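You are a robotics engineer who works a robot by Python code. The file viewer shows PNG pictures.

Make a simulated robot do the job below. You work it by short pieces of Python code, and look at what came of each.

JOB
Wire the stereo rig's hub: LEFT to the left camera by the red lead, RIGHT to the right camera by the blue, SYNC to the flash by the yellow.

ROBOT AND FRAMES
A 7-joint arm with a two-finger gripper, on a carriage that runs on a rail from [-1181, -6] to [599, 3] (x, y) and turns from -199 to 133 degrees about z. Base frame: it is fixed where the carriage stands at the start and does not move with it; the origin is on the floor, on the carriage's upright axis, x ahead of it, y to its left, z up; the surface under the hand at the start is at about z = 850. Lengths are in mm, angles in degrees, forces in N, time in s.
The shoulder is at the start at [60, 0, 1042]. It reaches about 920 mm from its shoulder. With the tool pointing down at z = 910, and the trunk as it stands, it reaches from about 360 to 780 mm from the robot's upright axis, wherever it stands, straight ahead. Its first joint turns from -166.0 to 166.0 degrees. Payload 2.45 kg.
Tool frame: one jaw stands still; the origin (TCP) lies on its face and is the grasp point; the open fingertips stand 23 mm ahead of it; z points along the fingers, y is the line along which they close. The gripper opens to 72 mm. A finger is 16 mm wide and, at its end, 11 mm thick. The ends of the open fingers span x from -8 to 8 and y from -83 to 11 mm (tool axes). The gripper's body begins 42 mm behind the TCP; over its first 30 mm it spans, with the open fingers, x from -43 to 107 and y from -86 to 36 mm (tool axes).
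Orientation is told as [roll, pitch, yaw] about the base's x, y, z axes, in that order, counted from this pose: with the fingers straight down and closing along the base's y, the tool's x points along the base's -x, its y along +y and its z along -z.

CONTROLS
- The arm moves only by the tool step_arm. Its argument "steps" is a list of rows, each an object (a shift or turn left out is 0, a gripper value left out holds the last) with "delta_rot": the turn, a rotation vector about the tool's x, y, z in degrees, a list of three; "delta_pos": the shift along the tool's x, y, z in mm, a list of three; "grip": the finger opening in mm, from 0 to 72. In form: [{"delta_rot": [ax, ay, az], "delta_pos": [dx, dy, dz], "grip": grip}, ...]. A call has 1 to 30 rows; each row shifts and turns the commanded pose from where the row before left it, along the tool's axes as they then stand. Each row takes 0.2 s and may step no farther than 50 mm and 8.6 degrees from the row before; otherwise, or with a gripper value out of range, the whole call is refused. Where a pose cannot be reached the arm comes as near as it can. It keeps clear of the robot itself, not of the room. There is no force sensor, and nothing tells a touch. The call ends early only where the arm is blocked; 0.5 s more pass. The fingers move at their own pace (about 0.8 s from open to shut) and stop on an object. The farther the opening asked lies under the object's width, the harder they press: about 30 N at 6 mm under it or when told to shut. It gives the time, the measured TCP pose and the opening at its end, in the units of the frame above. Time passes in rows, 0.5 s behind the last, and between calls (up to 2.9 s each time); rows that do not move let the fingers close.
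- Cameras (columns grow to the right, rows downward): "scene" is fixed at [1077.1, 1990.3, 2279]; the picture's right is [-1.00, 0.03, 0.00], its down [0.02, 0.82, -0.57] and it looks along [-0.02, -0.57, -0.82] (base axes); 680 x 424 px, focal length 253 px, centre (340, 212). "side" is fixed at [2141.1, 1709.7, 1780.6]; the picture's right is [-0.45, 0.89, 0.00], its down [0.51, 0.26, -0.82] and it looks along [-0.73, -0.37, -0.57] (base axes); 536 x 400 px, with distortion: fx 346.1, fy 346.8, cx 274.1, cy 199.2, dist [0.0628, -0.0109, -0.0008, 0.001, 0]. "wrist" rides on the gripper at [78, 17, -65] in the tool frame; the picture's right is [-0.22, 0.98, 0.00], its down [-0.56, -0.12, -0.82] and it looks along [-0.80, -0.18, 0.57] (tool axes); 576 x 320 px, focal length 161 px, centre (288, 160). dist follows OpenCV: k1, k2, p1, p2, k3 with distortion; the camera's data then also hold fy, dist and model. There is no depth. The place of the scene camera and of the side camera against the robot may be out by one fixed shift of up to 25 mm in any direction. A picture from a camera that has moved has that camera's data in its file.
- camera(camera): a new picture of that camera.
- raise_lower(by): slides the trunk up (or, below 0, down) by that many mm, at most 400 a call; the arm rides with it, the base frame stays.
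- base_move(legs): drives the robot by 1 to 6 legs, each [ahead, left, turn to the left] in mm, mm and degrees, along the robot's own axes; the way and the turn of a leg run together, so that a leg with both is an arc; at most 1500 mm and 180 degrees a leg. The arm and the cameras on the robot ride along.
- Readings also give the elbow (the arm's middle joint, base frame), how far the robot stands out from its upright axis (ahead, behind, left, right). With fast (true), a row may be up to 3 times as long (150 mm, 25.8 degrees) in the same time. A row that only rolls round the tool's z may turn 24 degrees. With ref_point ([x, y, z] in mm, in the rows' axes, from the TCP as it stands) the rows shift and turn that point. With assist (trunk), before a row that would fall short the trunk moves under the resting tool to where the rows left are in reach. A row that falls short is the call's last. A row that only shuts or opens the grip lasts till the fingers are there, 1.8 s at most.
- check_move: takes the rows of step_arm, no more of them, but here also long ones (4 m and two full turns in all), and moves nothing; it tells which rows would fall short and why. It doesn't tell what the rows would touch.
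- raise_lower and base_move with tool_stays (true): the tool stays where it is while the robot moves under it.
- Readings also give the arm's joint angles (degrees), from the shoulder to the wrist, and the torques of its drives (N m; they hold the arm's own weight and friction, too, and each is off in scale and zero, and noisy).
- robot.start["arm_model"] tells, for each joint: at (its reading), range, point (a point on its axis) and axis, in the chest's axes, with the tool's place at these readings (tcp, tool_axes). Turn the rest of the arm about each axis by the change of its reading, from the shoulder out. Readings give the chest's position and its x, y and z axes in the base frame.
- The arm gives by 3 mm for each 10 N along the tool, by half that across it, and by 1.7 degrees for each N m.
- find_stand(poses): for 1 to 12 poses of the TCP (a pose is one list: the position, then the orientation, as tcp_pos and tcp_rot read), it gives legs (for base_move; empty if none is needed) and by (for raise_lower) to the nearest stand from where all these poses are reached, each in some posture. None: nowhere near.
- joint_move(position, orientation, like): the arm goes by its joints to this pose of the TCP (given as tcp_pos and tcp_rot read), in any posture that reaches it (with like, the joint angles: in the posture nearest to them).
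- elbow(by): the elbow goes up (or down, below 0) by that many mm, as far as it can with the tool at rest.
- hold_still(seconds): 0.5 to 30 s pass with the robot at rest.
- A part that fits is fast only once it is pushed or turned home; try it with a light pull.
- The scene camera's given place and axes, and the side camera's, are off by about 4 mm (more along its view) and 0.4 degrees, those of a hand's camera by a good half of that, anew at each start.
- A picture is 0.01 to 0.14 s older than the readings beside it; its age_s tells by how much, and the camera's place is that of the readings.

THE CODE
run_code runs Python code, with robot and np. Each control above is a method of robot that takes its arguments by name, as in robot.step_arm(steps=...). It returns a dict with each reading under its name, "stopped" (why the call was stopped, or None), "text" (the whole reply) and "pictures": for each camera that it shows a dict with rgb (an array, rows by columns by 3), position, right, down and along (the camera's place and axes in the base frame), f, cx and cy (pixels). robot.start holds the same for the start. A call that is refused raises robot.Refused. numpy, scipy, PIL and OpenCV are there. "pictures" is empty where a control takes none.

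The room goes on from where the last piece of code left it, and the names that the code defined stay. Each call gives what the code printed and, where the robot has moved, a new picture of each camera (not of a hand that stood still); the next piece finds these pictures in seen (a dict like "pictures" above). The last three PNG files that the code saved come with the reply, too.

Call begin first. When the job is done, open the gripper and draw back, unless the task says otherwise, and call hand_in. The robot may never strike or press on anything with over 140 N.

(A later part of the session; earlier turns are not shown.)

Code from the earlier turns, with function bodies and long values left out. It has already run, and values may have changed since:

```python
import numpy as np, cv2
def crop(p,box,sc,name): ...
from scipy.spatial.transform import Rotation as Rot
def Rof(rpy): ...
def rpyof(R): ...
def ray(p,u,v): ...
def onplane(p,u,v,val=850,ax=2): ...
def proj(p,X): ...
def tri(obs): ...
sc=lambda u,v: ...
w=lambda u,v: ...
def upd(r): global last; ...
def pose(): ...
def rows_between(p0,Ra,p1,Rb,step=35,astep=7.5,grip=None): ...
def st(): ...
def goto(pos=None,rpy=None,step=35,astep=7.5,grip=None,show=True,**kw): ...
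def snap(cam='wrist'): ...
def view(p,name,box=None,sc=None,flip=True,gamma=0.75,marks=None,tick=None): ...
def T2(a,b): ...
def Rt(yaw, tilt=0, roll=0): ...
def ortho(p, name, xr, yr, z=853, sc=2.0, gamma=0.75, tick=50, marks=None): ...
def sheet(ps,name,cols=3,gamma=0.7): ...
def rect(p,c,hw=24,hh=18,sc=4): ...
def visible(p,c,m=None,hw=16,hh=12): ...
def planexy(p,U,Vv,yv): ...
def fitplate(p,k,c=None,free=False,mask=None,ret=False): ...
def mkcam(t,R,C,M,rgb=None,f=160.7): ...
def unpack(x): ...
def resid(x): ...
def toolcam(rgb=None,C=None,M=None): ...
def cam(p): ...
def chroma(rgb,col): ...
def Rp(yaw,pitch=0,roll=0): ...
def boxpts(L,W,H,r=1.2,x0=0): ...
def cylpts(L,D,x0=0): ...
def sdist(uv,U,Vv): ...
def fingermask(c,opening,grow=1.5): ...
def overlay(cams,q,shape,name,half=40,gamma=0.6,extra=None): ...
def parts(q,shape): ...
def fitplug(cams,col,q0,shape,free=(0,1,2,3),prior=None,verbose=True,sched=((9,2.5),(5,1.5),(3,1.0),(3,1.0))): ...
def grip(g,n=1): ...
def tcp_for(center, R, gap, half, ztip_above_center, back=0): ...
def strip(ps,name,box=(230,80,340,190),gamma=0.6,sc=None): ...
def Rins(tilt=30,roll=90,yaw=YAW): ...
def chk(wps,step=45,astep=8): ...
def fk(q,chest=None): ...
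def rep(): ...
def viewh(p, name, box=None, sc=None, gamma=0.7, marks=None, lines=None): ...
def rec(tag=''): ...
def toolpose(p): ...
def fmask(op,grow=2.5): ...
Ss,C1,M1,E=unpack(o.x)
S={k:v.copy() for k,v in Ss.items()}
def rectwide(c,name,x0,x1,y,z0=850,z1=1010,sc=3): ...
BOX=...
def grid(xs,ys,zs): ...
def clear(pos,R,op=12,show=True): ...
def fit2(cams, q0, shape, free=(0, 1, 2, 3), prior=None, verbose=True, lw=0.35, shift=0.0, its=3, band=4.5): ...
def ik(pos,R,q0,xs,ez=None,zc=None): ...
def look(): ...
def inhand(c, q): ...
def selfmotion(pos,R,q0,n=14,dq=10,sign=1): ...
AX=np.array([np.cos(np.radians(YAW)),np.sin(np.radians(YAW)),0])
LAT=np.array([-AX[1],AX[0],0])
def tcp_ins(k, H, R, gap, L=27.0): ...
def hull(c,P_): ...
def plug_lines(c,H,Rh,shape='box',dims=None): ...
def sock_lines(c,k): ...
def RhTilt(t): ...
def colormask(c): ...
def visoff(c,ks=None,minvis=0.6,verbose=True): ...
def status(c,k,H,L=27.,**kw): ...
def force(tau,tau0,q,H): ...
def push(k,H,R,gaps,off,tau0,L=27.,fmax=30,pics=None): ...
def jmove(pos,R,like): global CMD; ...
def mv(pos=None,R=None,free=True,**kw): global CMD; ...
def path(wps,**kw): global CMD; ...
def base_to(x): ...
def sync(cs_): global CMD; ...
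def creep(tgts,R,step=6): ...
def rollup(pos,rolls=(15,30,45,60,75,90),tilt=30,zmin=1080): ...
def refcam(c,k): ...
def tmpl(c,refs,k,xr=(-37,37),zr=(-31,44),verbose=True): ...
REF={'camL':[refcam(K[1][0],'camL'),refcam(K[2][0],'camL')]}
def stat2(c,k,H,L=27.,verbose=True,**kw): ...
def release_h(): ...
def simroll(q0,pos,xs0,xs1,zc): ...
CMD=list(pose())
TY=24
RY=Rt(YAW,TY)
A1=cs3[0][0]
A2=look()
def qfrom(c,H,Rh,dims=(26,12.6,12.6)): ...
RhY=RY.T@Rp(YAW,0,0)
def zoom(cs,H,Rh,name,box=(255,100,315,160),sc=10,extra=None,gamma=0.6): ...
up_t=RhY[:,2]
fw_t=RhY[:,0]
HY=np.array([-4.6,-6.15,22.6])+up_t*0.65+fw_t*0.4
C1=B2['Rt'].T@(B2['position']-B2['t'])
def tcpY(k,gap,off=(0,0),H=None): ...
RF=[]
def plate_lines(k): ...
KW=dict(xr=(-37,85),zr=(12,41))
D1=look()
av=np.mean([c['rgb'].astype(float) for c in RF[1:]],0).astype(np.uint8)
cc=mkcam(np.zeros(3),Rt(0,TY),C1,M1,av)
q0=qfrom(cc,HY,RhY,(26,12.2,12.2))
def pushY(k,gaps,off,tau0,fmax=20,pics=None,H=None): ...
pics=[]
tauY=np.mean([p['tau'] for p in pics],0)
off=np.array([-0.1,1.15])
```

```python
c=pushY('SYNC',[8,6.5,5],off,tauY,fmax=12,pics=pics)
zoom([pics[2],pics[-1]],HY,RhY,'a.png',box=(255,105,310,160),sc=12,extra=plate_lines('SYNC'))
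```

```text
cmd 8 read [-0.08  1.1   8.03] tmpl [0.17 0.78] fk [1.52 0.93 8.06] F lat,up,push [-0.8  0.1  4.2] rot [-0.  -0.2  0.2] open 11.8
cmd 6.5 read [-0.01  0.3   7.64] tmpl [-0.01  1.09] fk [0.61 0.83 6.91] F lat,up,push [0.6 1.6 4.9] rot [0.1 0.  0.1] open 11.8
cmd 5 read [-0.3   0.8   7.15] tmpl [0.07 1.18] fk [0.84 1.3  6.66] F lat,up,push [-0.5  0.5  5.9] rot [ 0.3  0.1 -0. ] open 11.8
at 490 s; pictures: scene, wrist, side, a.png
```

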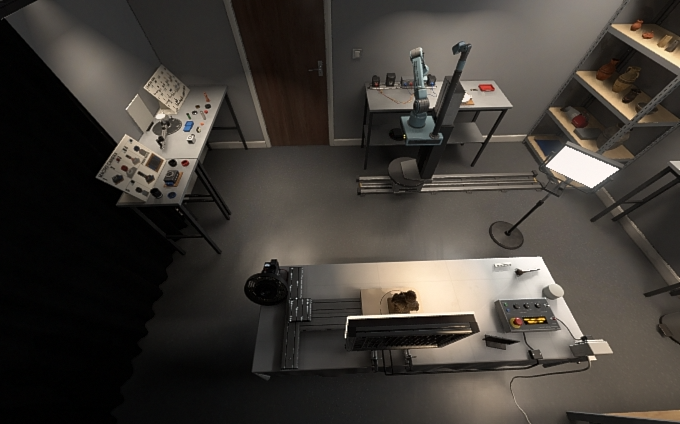

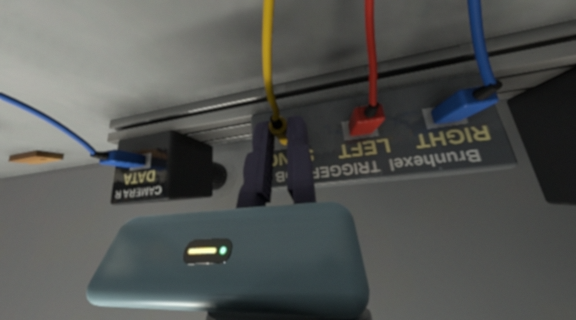

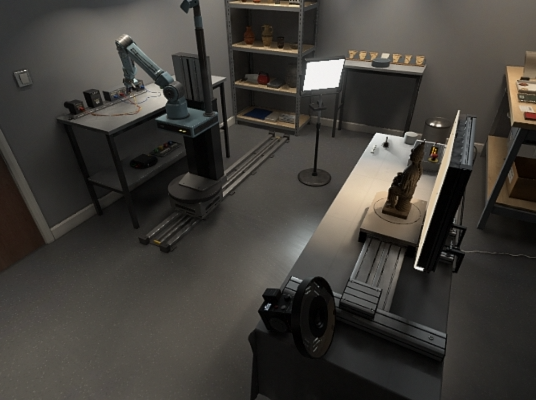

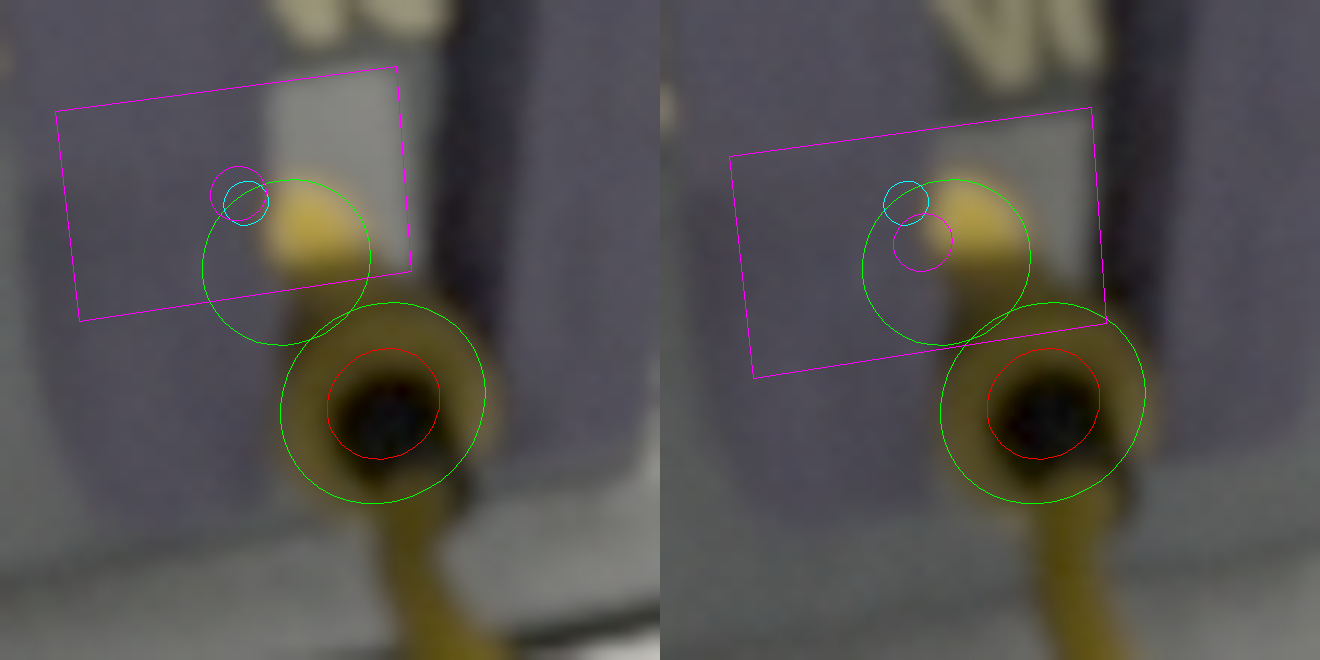

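```python
off=np.array([0,0.9])
c=pushY('SYNC',[3.5,2,0.5,-1,-2.5,-4,-5.5],off,tauY,fmax=21,pics=pics)
zoom([pics[2],pics[-1]],HY,RhY,'a.png',box=(255,105,310,160),sc=12,extra=plate_lines('SYNC'))
```

```text
cmd 3.5 read [0.35 1.34 5.91] tmpl [0.22 1.17] fk [0.63 0.92 5.9 ] F lat,up,push [-0.8  1.5  8.4] rot [ 0.5  0.  -0.1] open 11.8
cmd 2 read [-0.11  0.66  5.38] tmpl [0.16 1.15] fk [1.03 0.92 7.  ] F lat,up,push [-0.6  1.7 10.2] rot [ 0.5 -0.1 -0. ] open 11.8
cmd 0.5 read [0.93 1.38 4.06] tmpl [0.28 1.05] fk [0.06 1.16 6.18] F lat,up,push [-1.1 -0.6 12.3] rot [ 0.5 -0.  -0. ] open 11.8
cmd -1 read [-0.28  1.15  2.37] tmpl [0.18 1.12] fk [1.26 1.22 3.52] F lat,up,push [-0.1 -1.2 10.6] rot [ 0.4  0.1 -0.2] open 11.8
cmd -2.5 read [-0.03  1.45  0.41] tmpl [0.16 1.16] fk [0.47 1.15 2.34] F lat,up,push [-0.8  0.7 12.1] rot [ 0.4  0.1 -0.1] open 11.8
cmd -4 read [0.08 1.44 0.35] tmpl [0.21 1.1 ] fk [0.67 0.98 2.38] F lat,up,push [-0.1  1.  16.6] rot [ 0.5  0.  -0.1] open 11.8
cmd -5.5 read [0.25 1.54 1.24] tmpl [0.06 1.18] fk [1.12 1.22 1.8 ] F lat,up,push [-1.3  1.  19.2] rot [ 0.6 -0.  -0.1] open 11.8
at 493 s; pictures: scene, wrist, side, a.png
```

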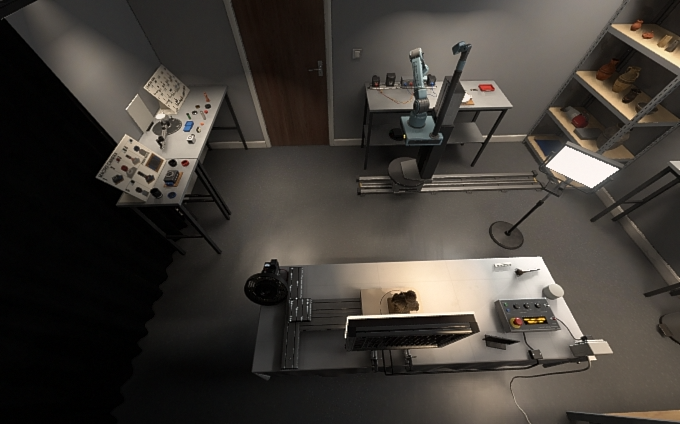

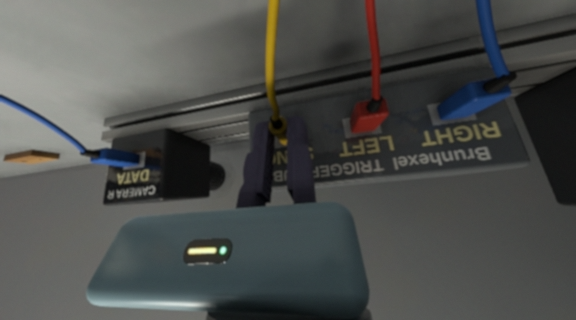

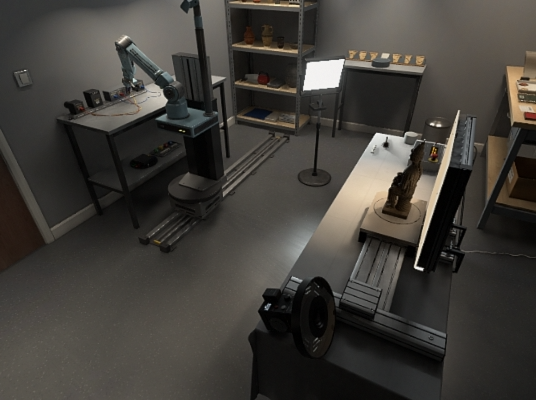

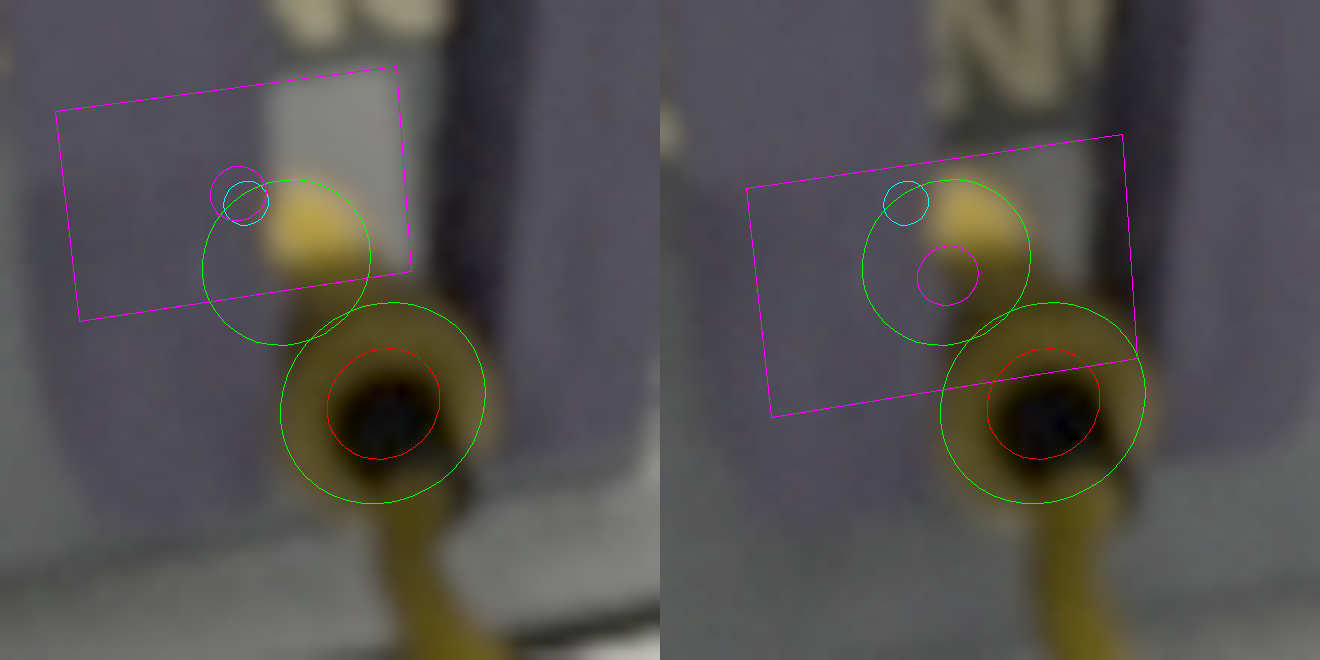

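```python
c=pushY('SYNC',[-6.7,-3,0,1.5,3,0.5],off,tauY,fmax=28,pics=pics)
```

```text
cmd -6.7 read [0.18 1.8  0.95] tmpl [0.14 1.19] fk [0.81 0.73 0.5 ] F lat,up,push [-2.   1.7 22.8] rot [ 0.7 -0.  -0.2] open 11.8
cmd -3 read [-0.43  1.81  0.85] tmpl [0.1  1.15] fk [1.26 1.74 0.43] F lat,up,push [-1.   1.5 11.4] rot [ 0.6 -0.  -0.1] open 11.8
cmd 0 read [-0.06  1.71  1.23] tmpl [0.01 1.06] fk [0.16 1.46 1.75] F lat,up,push [-0.4  2.   2.2] rot [ 0.2 -0.  -0. ] open 11.8
cmd 1.5 read [0.29 1.22 0.29] tmpl [0.19 0.89] fk [-0.01  1.54  1.25] F lat,up,push [-0.   2.9 -5.5] rot [0.  0.  0.1] open 11.8
cmd 3 read [-0.06  1.03  0.45] tmpl [0.2  0.82] fk [0.26 1.09 1.69] F lat,up,push [ 0.3  2.3 -8.3] rot [-0.1 -0.   0. ] open 11.8
cmd 0.5 read [-0.05  1.02  0.46] tmpl [0.24 0.81] fk [0.   1.43 1.37] F lat,up,push [-0.5  0.2  0.2] rot [ 0.  -0.1 -0. ] open 11.8
at 495 s; pictures: scene, wrist, side
```

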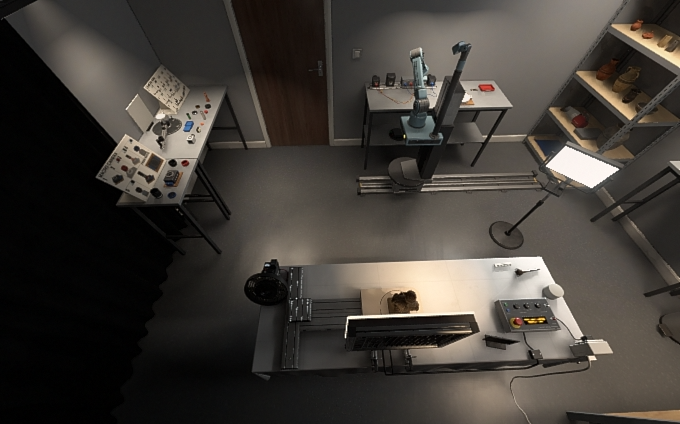

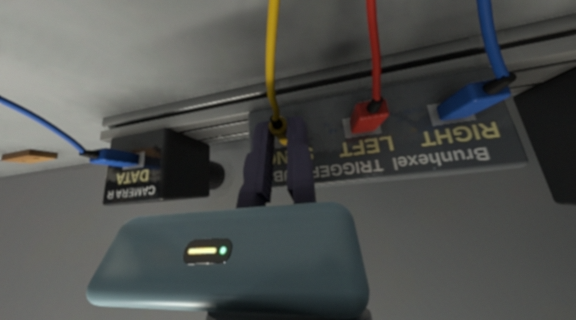

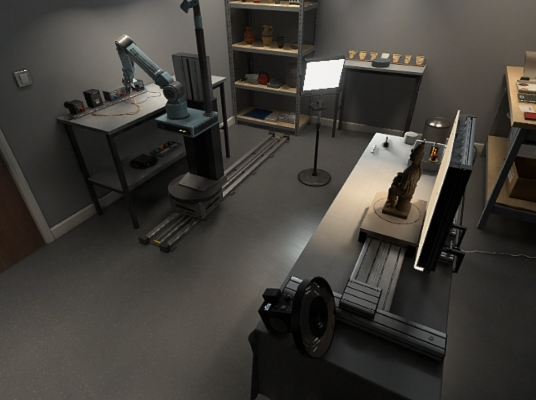

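```python
c=pushY('SYNC',[-3,0.3],off,tauY,fmax=28)
grip(24,1)
mv(CMD[0]+LAT*2.5,free=False,show=False)
mv(CMD[0]-RY[:,2]*30,step=8);E1=look()
mv(CMD[0]+[0,35,35],step=12);E2=look()
mv([300,-450,1060],RY,step=25)
mv([440,-370,1100],Rt(-90,-40),grip=72,wait=2);V2=look();rep()
ortho(V2,'a.png',(-50,710),(-640,-240),sc=2)
zoom([E1,E2],None,RhY,'b.png',box=(230,60,400,180),sc=4)
```

```text
cmd -3 read [-0.01  1.51  0.4 ] tmpl [0.18 1.02] fk [-0.46  0.57  0.65] F lat,up,push [ 0.9  0.9 10.5] rot [ 0.3  0.  -0. ] open 11.8
cmd 0.3 read [0.3  1.11 1.33] tmpl [-0.01  1.02] fk [-0.32  1.25  0.07] F lat,up,push [-0.3 -0.4 -1.4] rot [ 0.  0. -0.] open 11.8
opening 23.8 [198.6, -571.7, 931.6]
pos [ 202.5 -560.   958.7] err [ 1.96 -0.12  0.74] rerr [-0.2   0.09  0.02] open 23.8 tau [-0.54, -24.56, -4.94, -9.52, 0.2, 0.06, -0.04]
pos [ 200.8 -525.8  991.9] err [-0.13 -0.9  -1.21] rerr [-0.06 -0.02 -0.04] open 23.8 tau [0.95, -22.14, -4.61, -10.13, 0.25, 0.08, -0.15]
pos [ 298.6 -449.4 1060. ] err [-1.4  0.6  0. ] rerr [-0.1   0.09 -0.08] open 23.8 tau [0.28, -14.0, -2.91, -10.81, 0.11, 0.01, -0.19]
pos [ 440.3 -370.4 1100.4] err [ 0.3 -0.4  0.4] rerr [ 0.2   0.15 -0.07] open 71.8 tau [-0.1, -20.51, -3.98, -10.69, -0.06, 0.47, -0.01]
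   fk [ 439.83 -370.83 1100.21] elbow [ 469. -187. 1363.] ax6 [ 0.52 -0.2  -0.83] q [43.2, 33.4, -47.0, 97.0, -23.5, 126.7, -52.6]
at 505 s; pictures: scene, wrist, side, a.png, b.png
```

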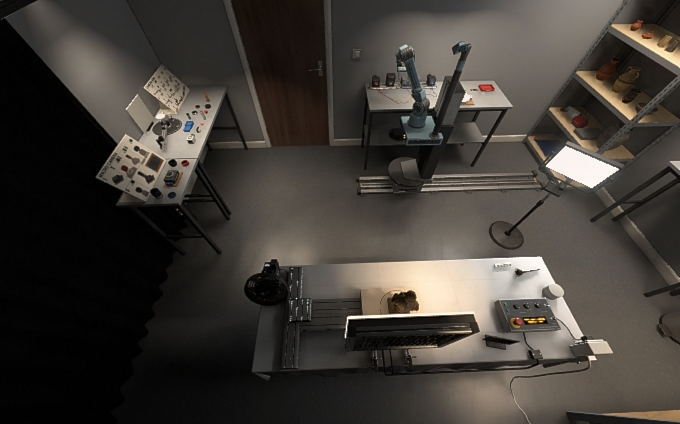

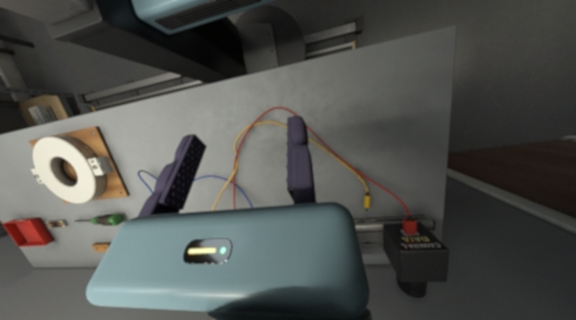

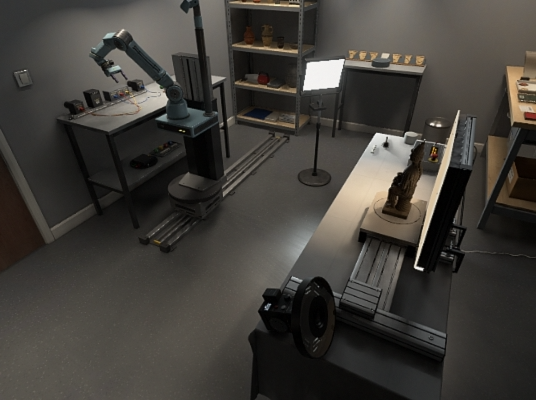

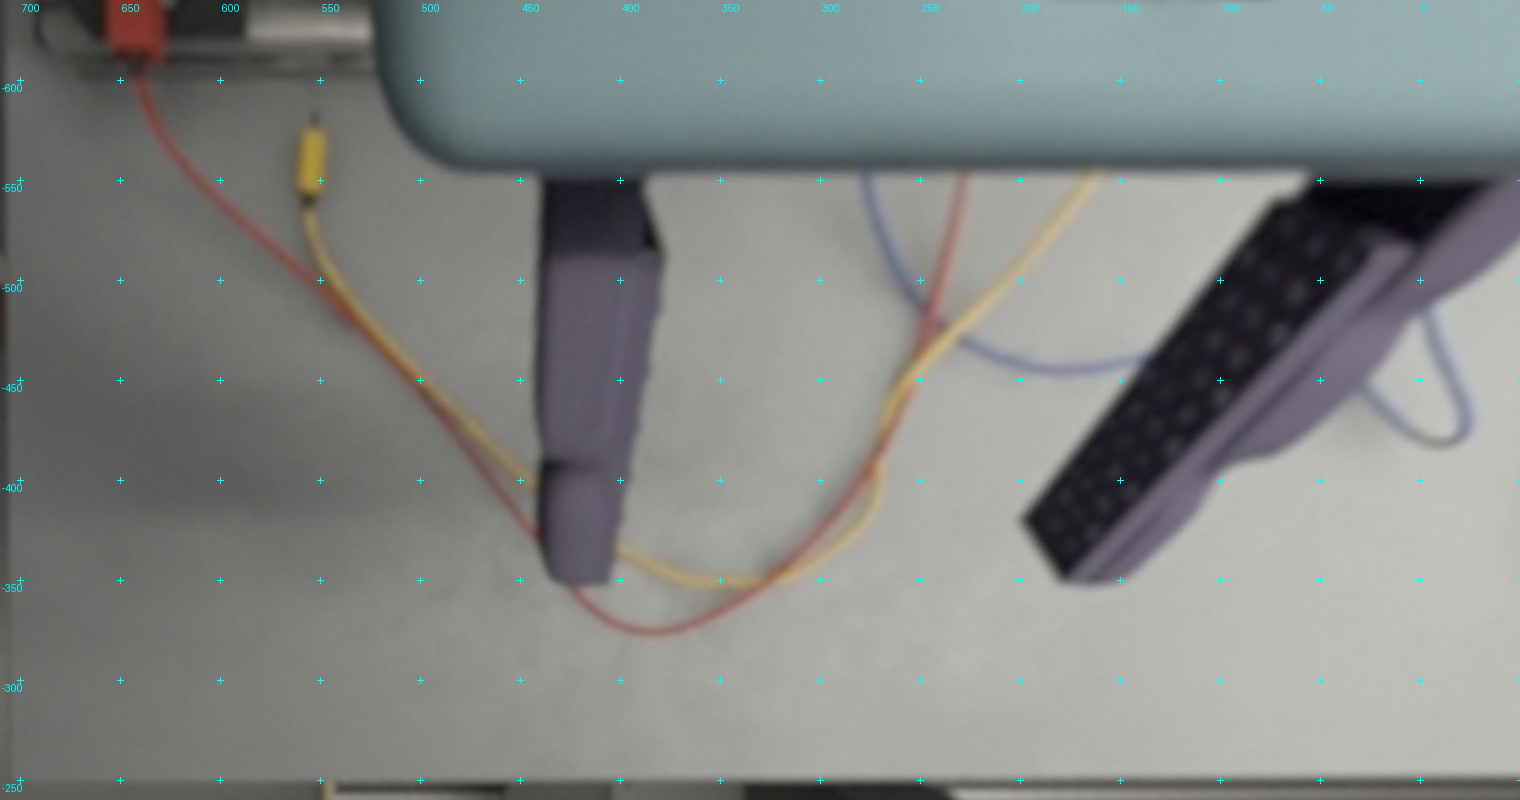

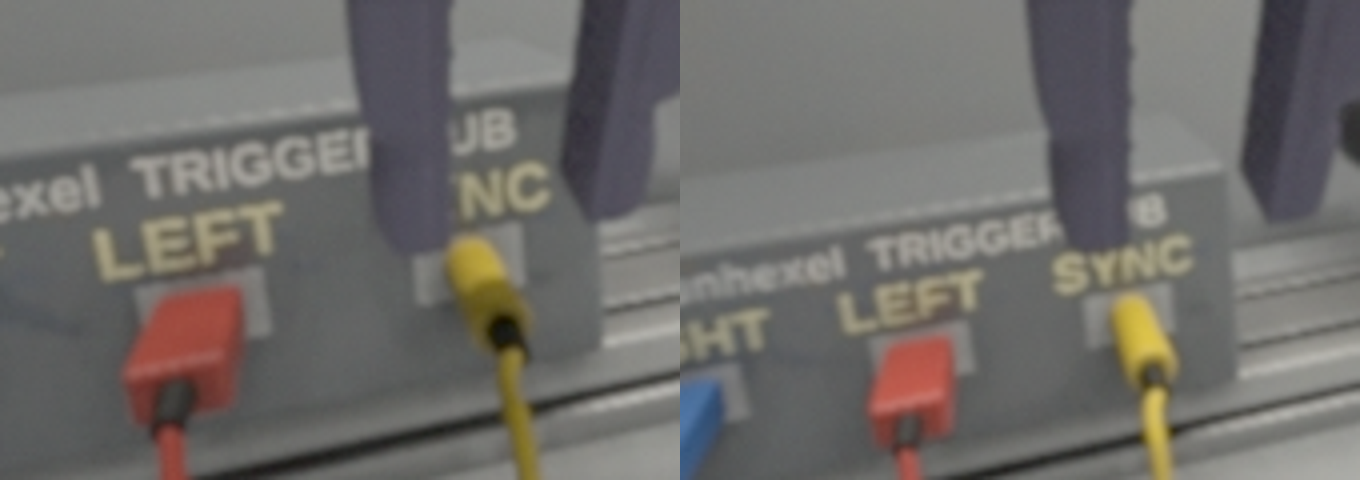

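```python
BOX['redplug']=([602,-597,904],[622,-560,919])
Y2=[]
poses=[(np.array([570,-505,985.]),Rt(-92,-10)),(np.array([548,-515,945.]),Rt(-100,5)),(np.array([566,-530,935.]),Rt(-88,15))]
for p,R in poses: clear(p,R,45)
mv([540,-470,1030],Rt(-92,-15),grip=45,step=25)
for p,R in poses:
    mv(p,R,grip=45,wait=2,step=15);Y2.append(look())
q2=fitplug(Y2,'yellow',[554,-558,856.6,-93,0,0,26,12.8,12.8],'cyl',free=(0,1,2,3,6,7))
q2=fitplug(Y2,'yellow',[554,-558,856.5,-93,0,0,26,12.8,12.8],'cyl',free=(0,1,3))
overlay(Y2,q2,'cyl','a.png',half=30);rep()
```

```text
clear []
clear []
clear []
pos [ 540.4 -470.9 1031. ] err [ 0.4 -0.9  1. ] rerr [ 0.09 -0.29  0.02] open 44.9 tau [0.97, -24.92, -5.66, -9.9, 0.01, 0.27, -0.06]
pos [ 570.3 -507.1  983.9] err [ 0.3 -2.1 -1.1] rerr [-0.19  0.2   0.03] open 44.9 tau [0.3, -26.72, -6.98, -8.48, 0.1, 0.2, 0.08]
pos [ 547.9 -514.   945.9] err [-0.1  1.   0.9] rerr [-0.13 -0.18 -0.08] open 44.9 tau [-0.31, -25.94, -8.41, -7.67, -0.07, 0.11, -0.04]
pos [ 565.8 -528.7  935.1] err [-0.2  1.3  0.1] rerr [ 0.21 -0.19  0.05] open 44.9 tau [-0.45, -26.82, -8.74, -6.89, 0.21, -0.05, -0.06]
yellow [ 553.47 -558.84  853.91  -97.03    0.      0.     26.77   13.58   12.8 ] rms 0.107
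yellow [ 553.99 -556.63  856.5   -96.93    0.      0.     26.     12.8    12.8 ] rms 0.118
   fk [ 564.55 -530.23  934.49] elbow [ 611. -187. 1238.] ax6 [ 0.72 -0.59 -0.35] q [26.6, 58.1, -61.4, 95.2, 47.2, 57.3, -35.7]
at 511 s; pictures: scene, wrist, side, a.png
```

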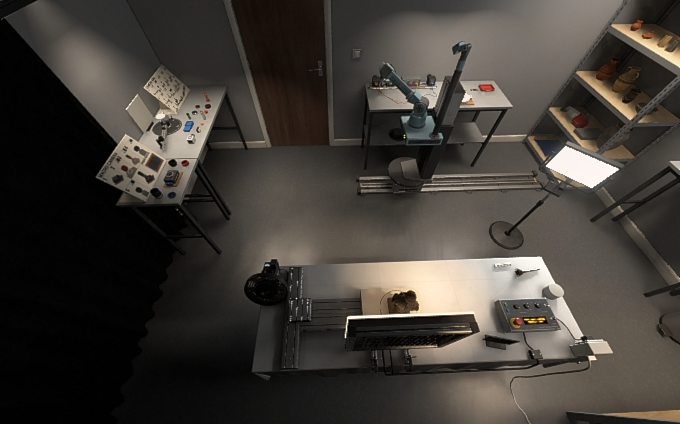

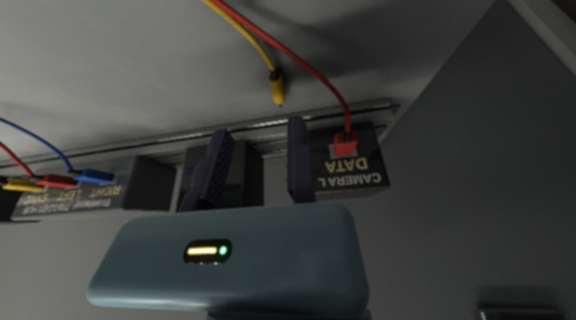

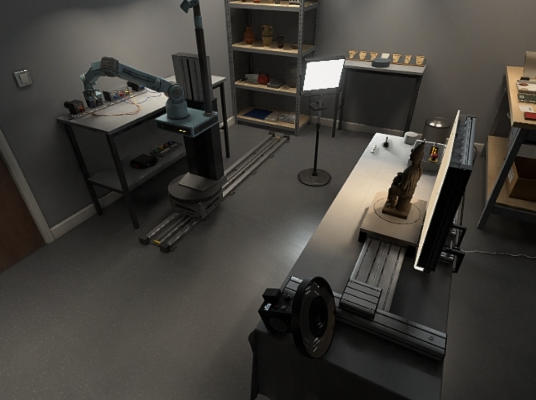

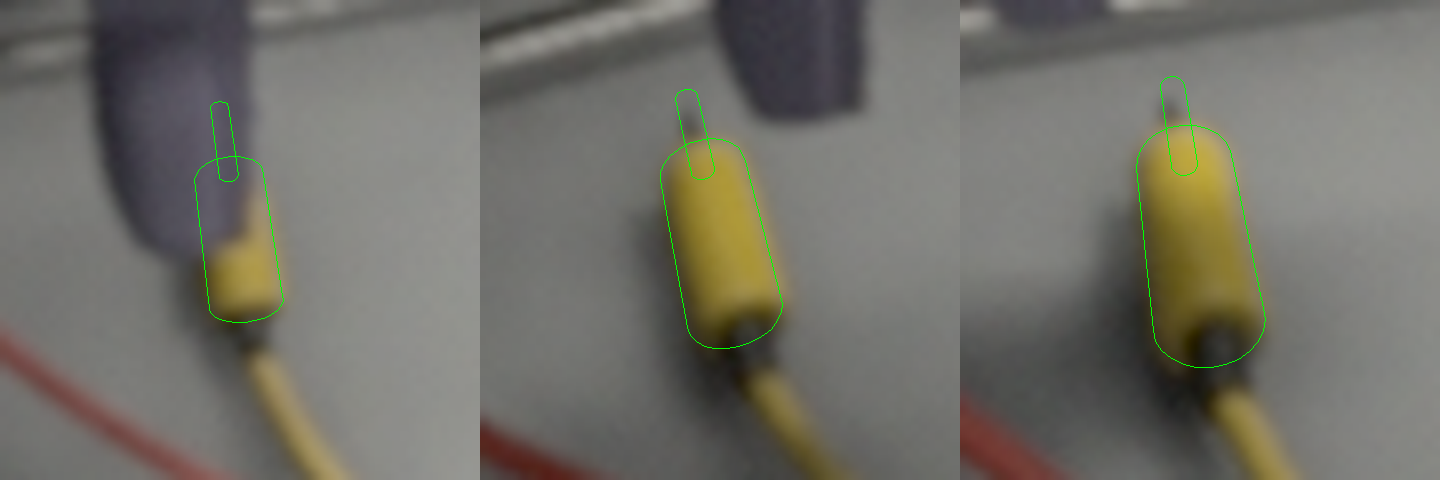

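```python
HY1=HY.copy();HY1true=HY-0.85*up_t+0.7*fw_t+[0,-0.15,0];print(HY1true)
INH1=pics[2]
q2[:4]=[554.0,-557.2,856.3,-96.5]
RG=Rt(q2[3],TY)
G=tcp_for(q2[:3],RG,2.2,6,-1.9,back=3.5);print(G);clear(G,RG,26)
mv(G+[0,0,38],RG,grip=26,wait=2,step=10);Y2.append(look())
cs=creep([G+[0,0,22],G+[0,0,16]],RG);Y2+=[c for c,p in cs]
print([ (c['t']-p).round(2) for c,p in cs])
q2b=fitplug(Y2,'yellow',q2,'cyl',free=(0,1,3))
fitplug(Y2,'yellow',q2,'cyl',free=(0,1,2,3,4))
fitplug(Y2[-3:],'yellow',q2,'cyl',free=(0,1,3))
overlay(Y2[-3:],q2,'cyl','a.png',half=30)
```

```text
[-5.52 -6.4  23.23]
[ 563.6  -545.36  875.41]
clear [('body', 'redplug', 9.2), ('fingers', 'table', 0.8)]
pos [ 564.2 -543.7  913.3] err [ 0.6   1.66 -0.11] rerr [-0.21 -0.07  0.14] open 26.0 tau [0.28, -26.25, -9.56, -6.59, 0.05, -0.22, -0.06]
[array([-1.06,  1.09, -1.32]), array([-0.39, -0.21,  0.31])]
yellow [ 553.93 -556.42  856.3   -96.75    0.      0.     26.     12.8    12.8 ] rms 0.169
yellow [ 553.93 -556.34  856.26  -96.45    1.22    0.     26.     12.8    12.8 ] rms 0.168
yellow [ 553.93 -556.08  856.3   -96.59    0.      0.     26.     12.8    12.8 ] rms 0.188
at 514 s; pictures: scene, wrist, side, a.png
```

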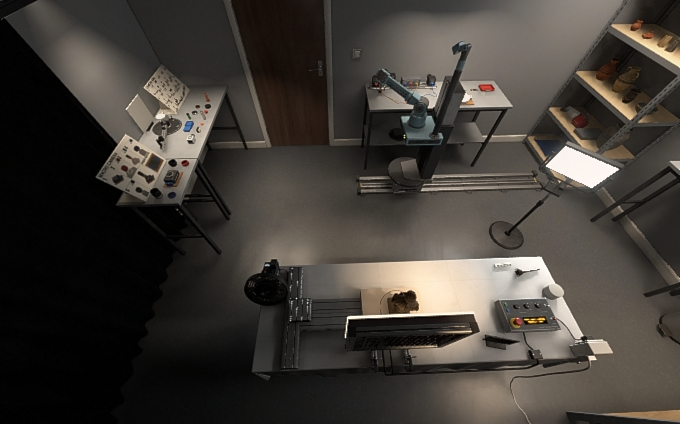

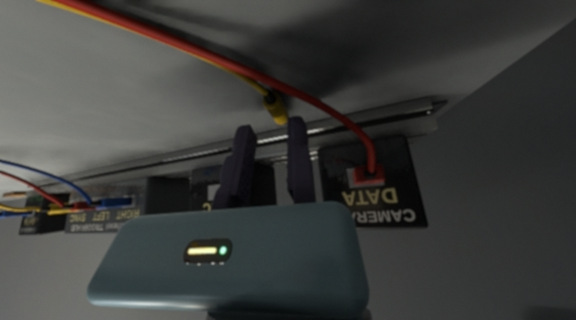

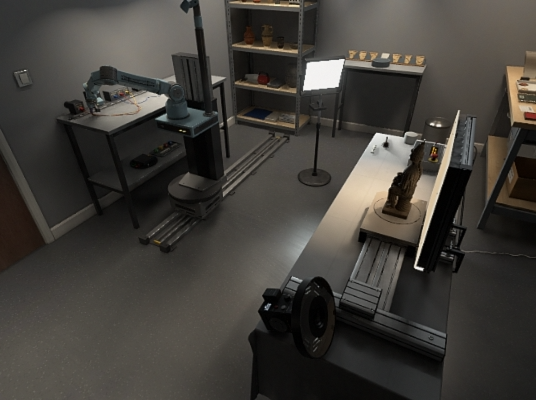

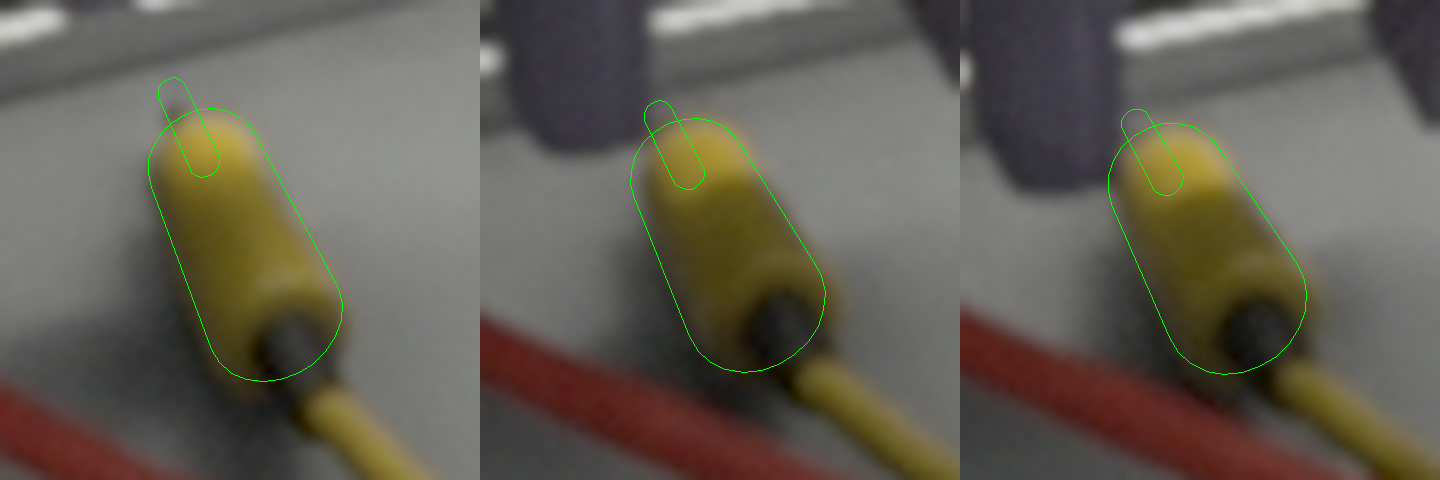

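```python
q2[:4]=[553.9,-556.7,856.3,-96.6]
RG=Rt(q2[3],TY)
G=tcp_for(q2[:3],RG,2.0,6,-1.9,back=3.5)
cs=creep([G+[0,0,10],G+[0,0,5],G+[0,0,2.5],G+[0,0,0.3]],RG,step=4)
print([ (c['t']-p).round(2) for c,p in cs],[ (c['fk'][0]-p).round(2) for c,p in cs]);print([c['tau'] for c,p in cs])
for c,p in cs: print(visoff(c,['camL','flash'],minvis=0.3))
overlay([cs[1][0],cs[2][0],cs[3][0]],q2,'cyl','a.png',half=30)
```

```text
[array([-0.49, -1.06, -0.13]), array([-0.52, -0.71, -0.11]), array([-0.95, -0.57,  0.15]), array([-1.44,  0.14,  0.9 ])] [array([ 0.42, -1.37,  0.94]), array([-0.76, -1.66,  0.82]), array([-1.09, -1.13, -0.13]), array([-1.1 ,  0.16,  0.48])]
[array([  0.46, -26.35,  -8.86,  -6.56,   0.09,  -0.1 ,  -0.13]), array([  0.43, -26.57,  -9.09,  -6.6 ,   0.14,  -0.19,  -0.11]), array([  0.46, -26.74,  -9.18,  -5.75,   0.19,  -0.19,  -0.12]), array([ -0.56, -27.13,  -9.6 ,  -6.15,   0.15,  -0.21,  -0.12])]
None
None
None
None
at 516 s; pictures: scene, wrist, side, a.png
```

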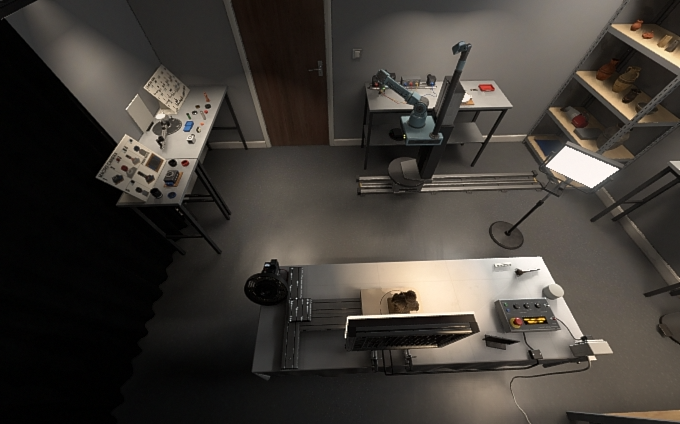

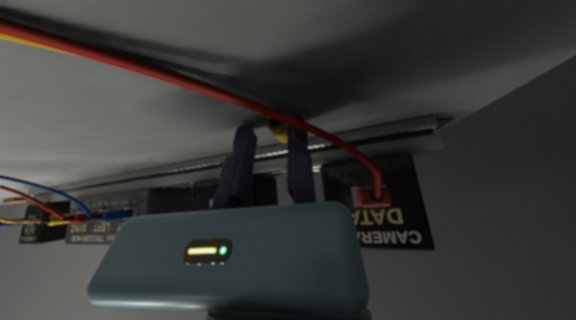

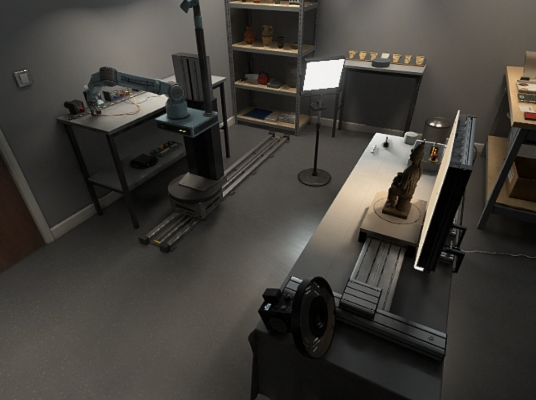

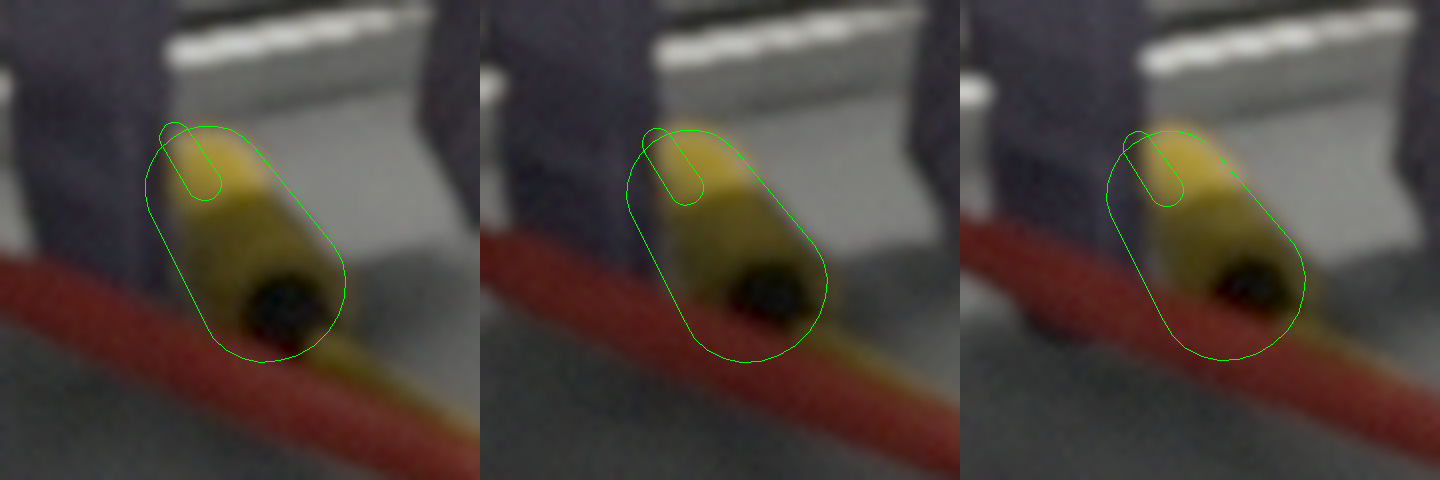

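```python
F0=cs[3][0]
cs3=creep([G+[0.2,0,-0.3]],RG,step=3);F1=cs3[0][0];print(F1['t']-G,F1['fk'][0]-G,F1['tau'])
grip(0,2);F2=look();print(F2['t']-G,F2['fk'][0]-G,F2['tau'],F2['open'])
print(inhand(F2,q2)[0])
zoom([A1,F1,A2,F2],HY1,RhY,'a.png',box=(258,108,303,153),sc=8)
```

```text
[-0.13 -0.31 -0.07] [-0.5  -0.89  0.01] [ -0.64 -26.53  -8.78  -5.98   0.25  -0.21  -0.17]
opening 11.2 [562.9, -546.0, 875.8]
[-0.27 -1.07  0.81] [-0.67 -0.93 -0.01] [ -0.22 -27.14  -9.01  -6.05   0.14  -0.15  -0.07] 11.2
[-2.75 -7.89 22.96]
at 518 s; pictures: scene, wrist, side, a.png
```

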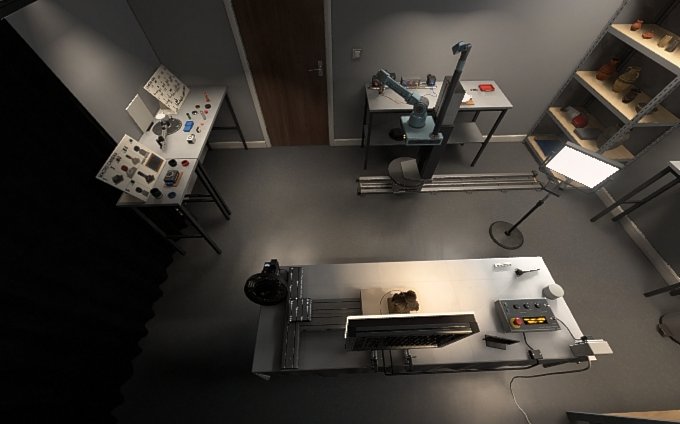

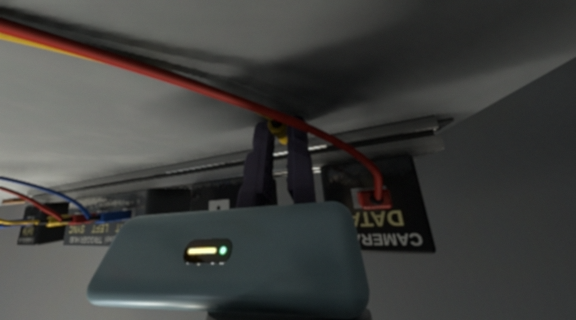

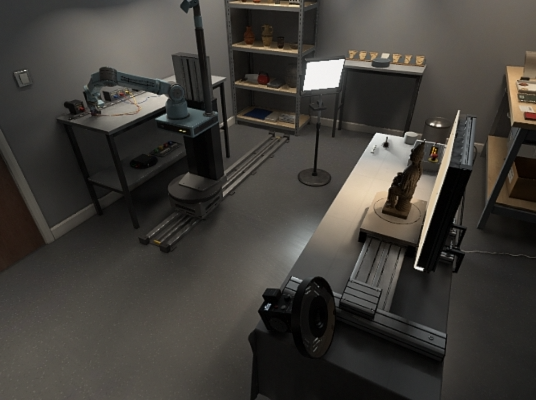

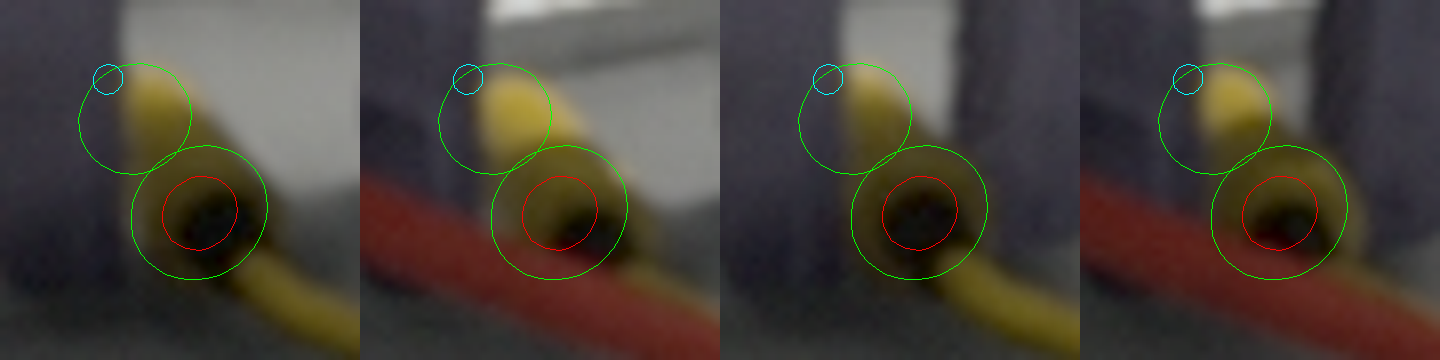

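```python
mv(G+[0,2,10],RG,step=5)
mv(G+[-25,8,22],RG,step=8);G1=look()
mv([495,-532,925],RY,step=10,astep=3,wait=1);G2=look()
zoom([INH1,G1,G2],HY1,RhY,'a.png',box=(258,108,303,153),sc=10);rep()
```

```text
pos [ 563.  -544.8  885.8] err [-0.32 -1.95  0.39] rerr [ 0.3  -0.03  0.1 ] open 11.2 tau [-0.04, -26.86, -9.47, -6.02, 0.07, -0.01, -0.02]
pos [ 538.3 -536.5  898.3] err [-0.02  0.35  0.89] rerr [ 0.29 -0.13  0.14] open 11.2 tau [0.17, -25.46, -8.78, -6.85, 0.1, -0.01, -0.05]
pos [ 495.  -532.7  924.3] err [ 0.  -0.7 -0.7] rerr [ 0.1  -0.09 -0.2 ] open 11.2 tau [-0.59, -23.99, -8.75, -8.1, 0.17, -0.06, -0.05]
   fk [ 494.8  -532.71  923.89] elbow [ 592. -196. 1256.] ax6 [ 0.54 -0.82 -0.18] q [29.3, 55.0, -59.9, 107.3, 67.0, 41.5, -51.3]
at 522 s; pictures: scene, wrist, side, a.png
```

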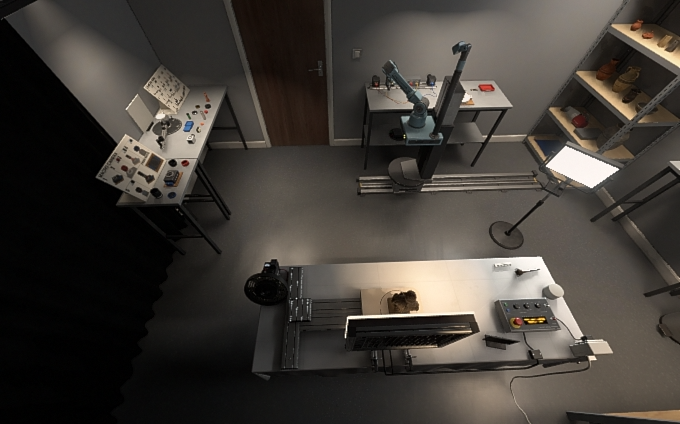

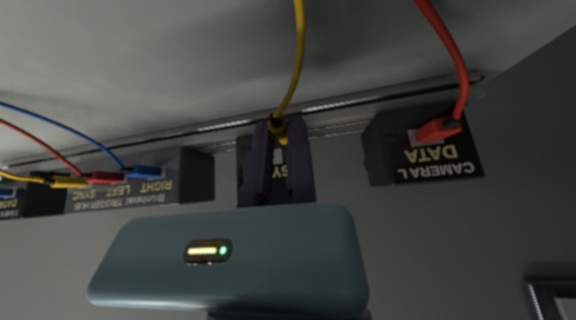

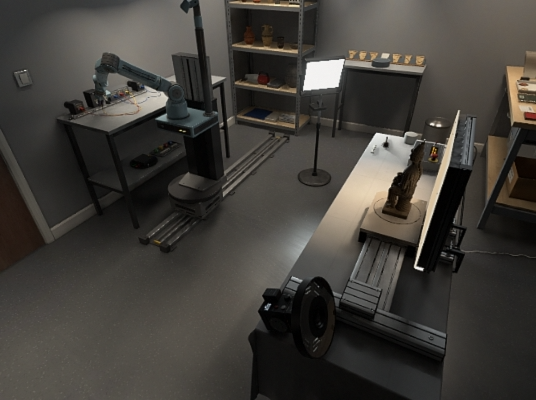

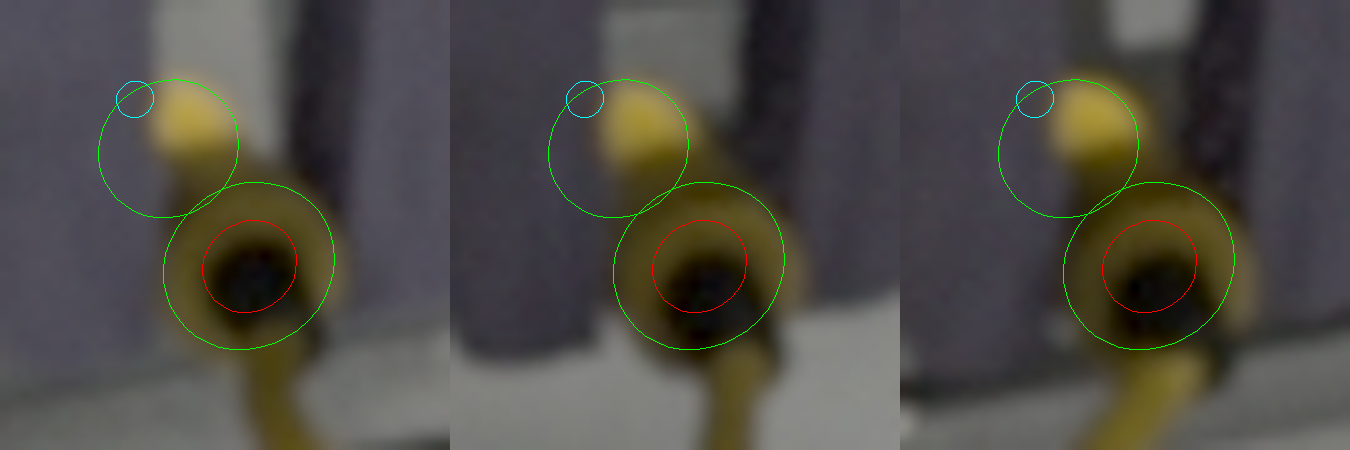

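```python
HY=HY1true-1.3*fw_t-0.1*up_t;print(HY);clear(tcpY('flash',0),RY,24)
RF2=[]
for g,o in((26,(-36,8)),(22,(-38,0))):
    mv(tcpY('flash',g,o),RY,step=8,wait=2);c=look();RF2.append(c);print(visoff(c,['flash'],minvis=0.4))
REF['flash']=[refcam(c,'flash') for c in RF2]
mv(tcpY('flash',21),RY,step=8,wait=2);K1=look()
KW=dict(xr=(-37,37),zr=(-12,75))
for c in RF2+[K1]: stat2(c,'flash',HY,26.,**KW)
for kw in(dict(xr=(-37,37),zr=(-12,35)),dict(xr=(115,185),zr=(10,42)),dict(xr=(-300,-118),zr=(12,41))): stat2(K1,'flash',HY,26.,**kw)
zoom(RF2+[K1],HY,RhY,'a.png',box=(240,90,360,210),sc=4,extra=plate_lines('flash'))
```

```text
[-4.3  -6.4  22.79]
clear [('body', 'flash', 3.8), ('fingers', 'flash', 9.4)]
pos [ 432.2 -545.2  939.9] err [0.15 0.57 1.55] rerr [ 0.1  -0.09 -0.2 ] open 11.2 tau [-0.07, -23.37, -7.88, -8.19, 0.26, -0.17, -0.09]
   plate flash vis 1.0 off [-0.07  0.44] e 0.034
[-0.07  0.44]
pos [ 429.8 -550.2  931.2] err [-0.28 -0.42  0.85] rerr [ 0.1  -0.09 -0.2 ] open 11.2 tau [1.08, -23.81, -7.41, -7.89, 0.32, -0.15, -0.13]
   plate flash vis 1.0 off [-0.26  0.01] e 0.035
[-0.26  0.01]
pos [ 468.4 -549.2  931.1] err [0.32 1.35 0.75] rerr [ 0.1  -0.09 -0.3 ] open 11.2 tau [0.28, -25.08, -7.48, -7.42, 0.25, -0.07, -0.17]
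   tmpl [-0.05  0.42  1.  ] 15993 corr 0.97
lat,up,gap: read [-35.95   8.52  25.67] tmpl [-35.9    8.1   25.67] fk [-36.23   8.87  25.49] cmd [ 0.04  0.13 21.32]
   tmpl [-0.27  0.02  0.97] 15938 corr 0.98
lat,up,gap: read [-38.56   0.23  22.15] tmpl [-38.29   0.21  22.15] fk [-38.36   0.97  21.41] cmd [ 0.04  0.14 21.3 ]
   tmpl [-0.2   0.26  0.13] 4221 corr 0.26
lat,up,gap: read [-0.2   0.07 22.11] tmpl [ 0.01 -0.18 22.11] fk [-0.15  0.48 20.68] cmd [ 0.03  0.13 21.32]
   tmpl [-0.1   0.1   0.24] 2878 corr 0.34
lat,up,gap: read [-0.2   0.07 22.11] tmpl [-0.1  -0.02 22.11] fk [-0.15  0.48 20.68] cmd [ 0.03  0.13 21.32]
   tmpl [0.49 0.19 0.9 ] 5702 corr 0.96
lat,up,gap: read [-0.2   0.07 22.11] tmpl [-0.69 -0.12 22.11] fk [-0.15  0.48 20.68] cmd [ 0.03  0.13 21.32]
   tmpl [-1.18  0.13  0.98] 21840 corr 0.93
lat,up,gap: read [-0.2   0.07 22.11] tmpl [ 0.98 -0.06 22.1 ] fk [-0.15  0.48 20.68] cmd [ 0.03  0.13 21.32]
at 526 s; pictures: scene, wrist, side, a.png
```

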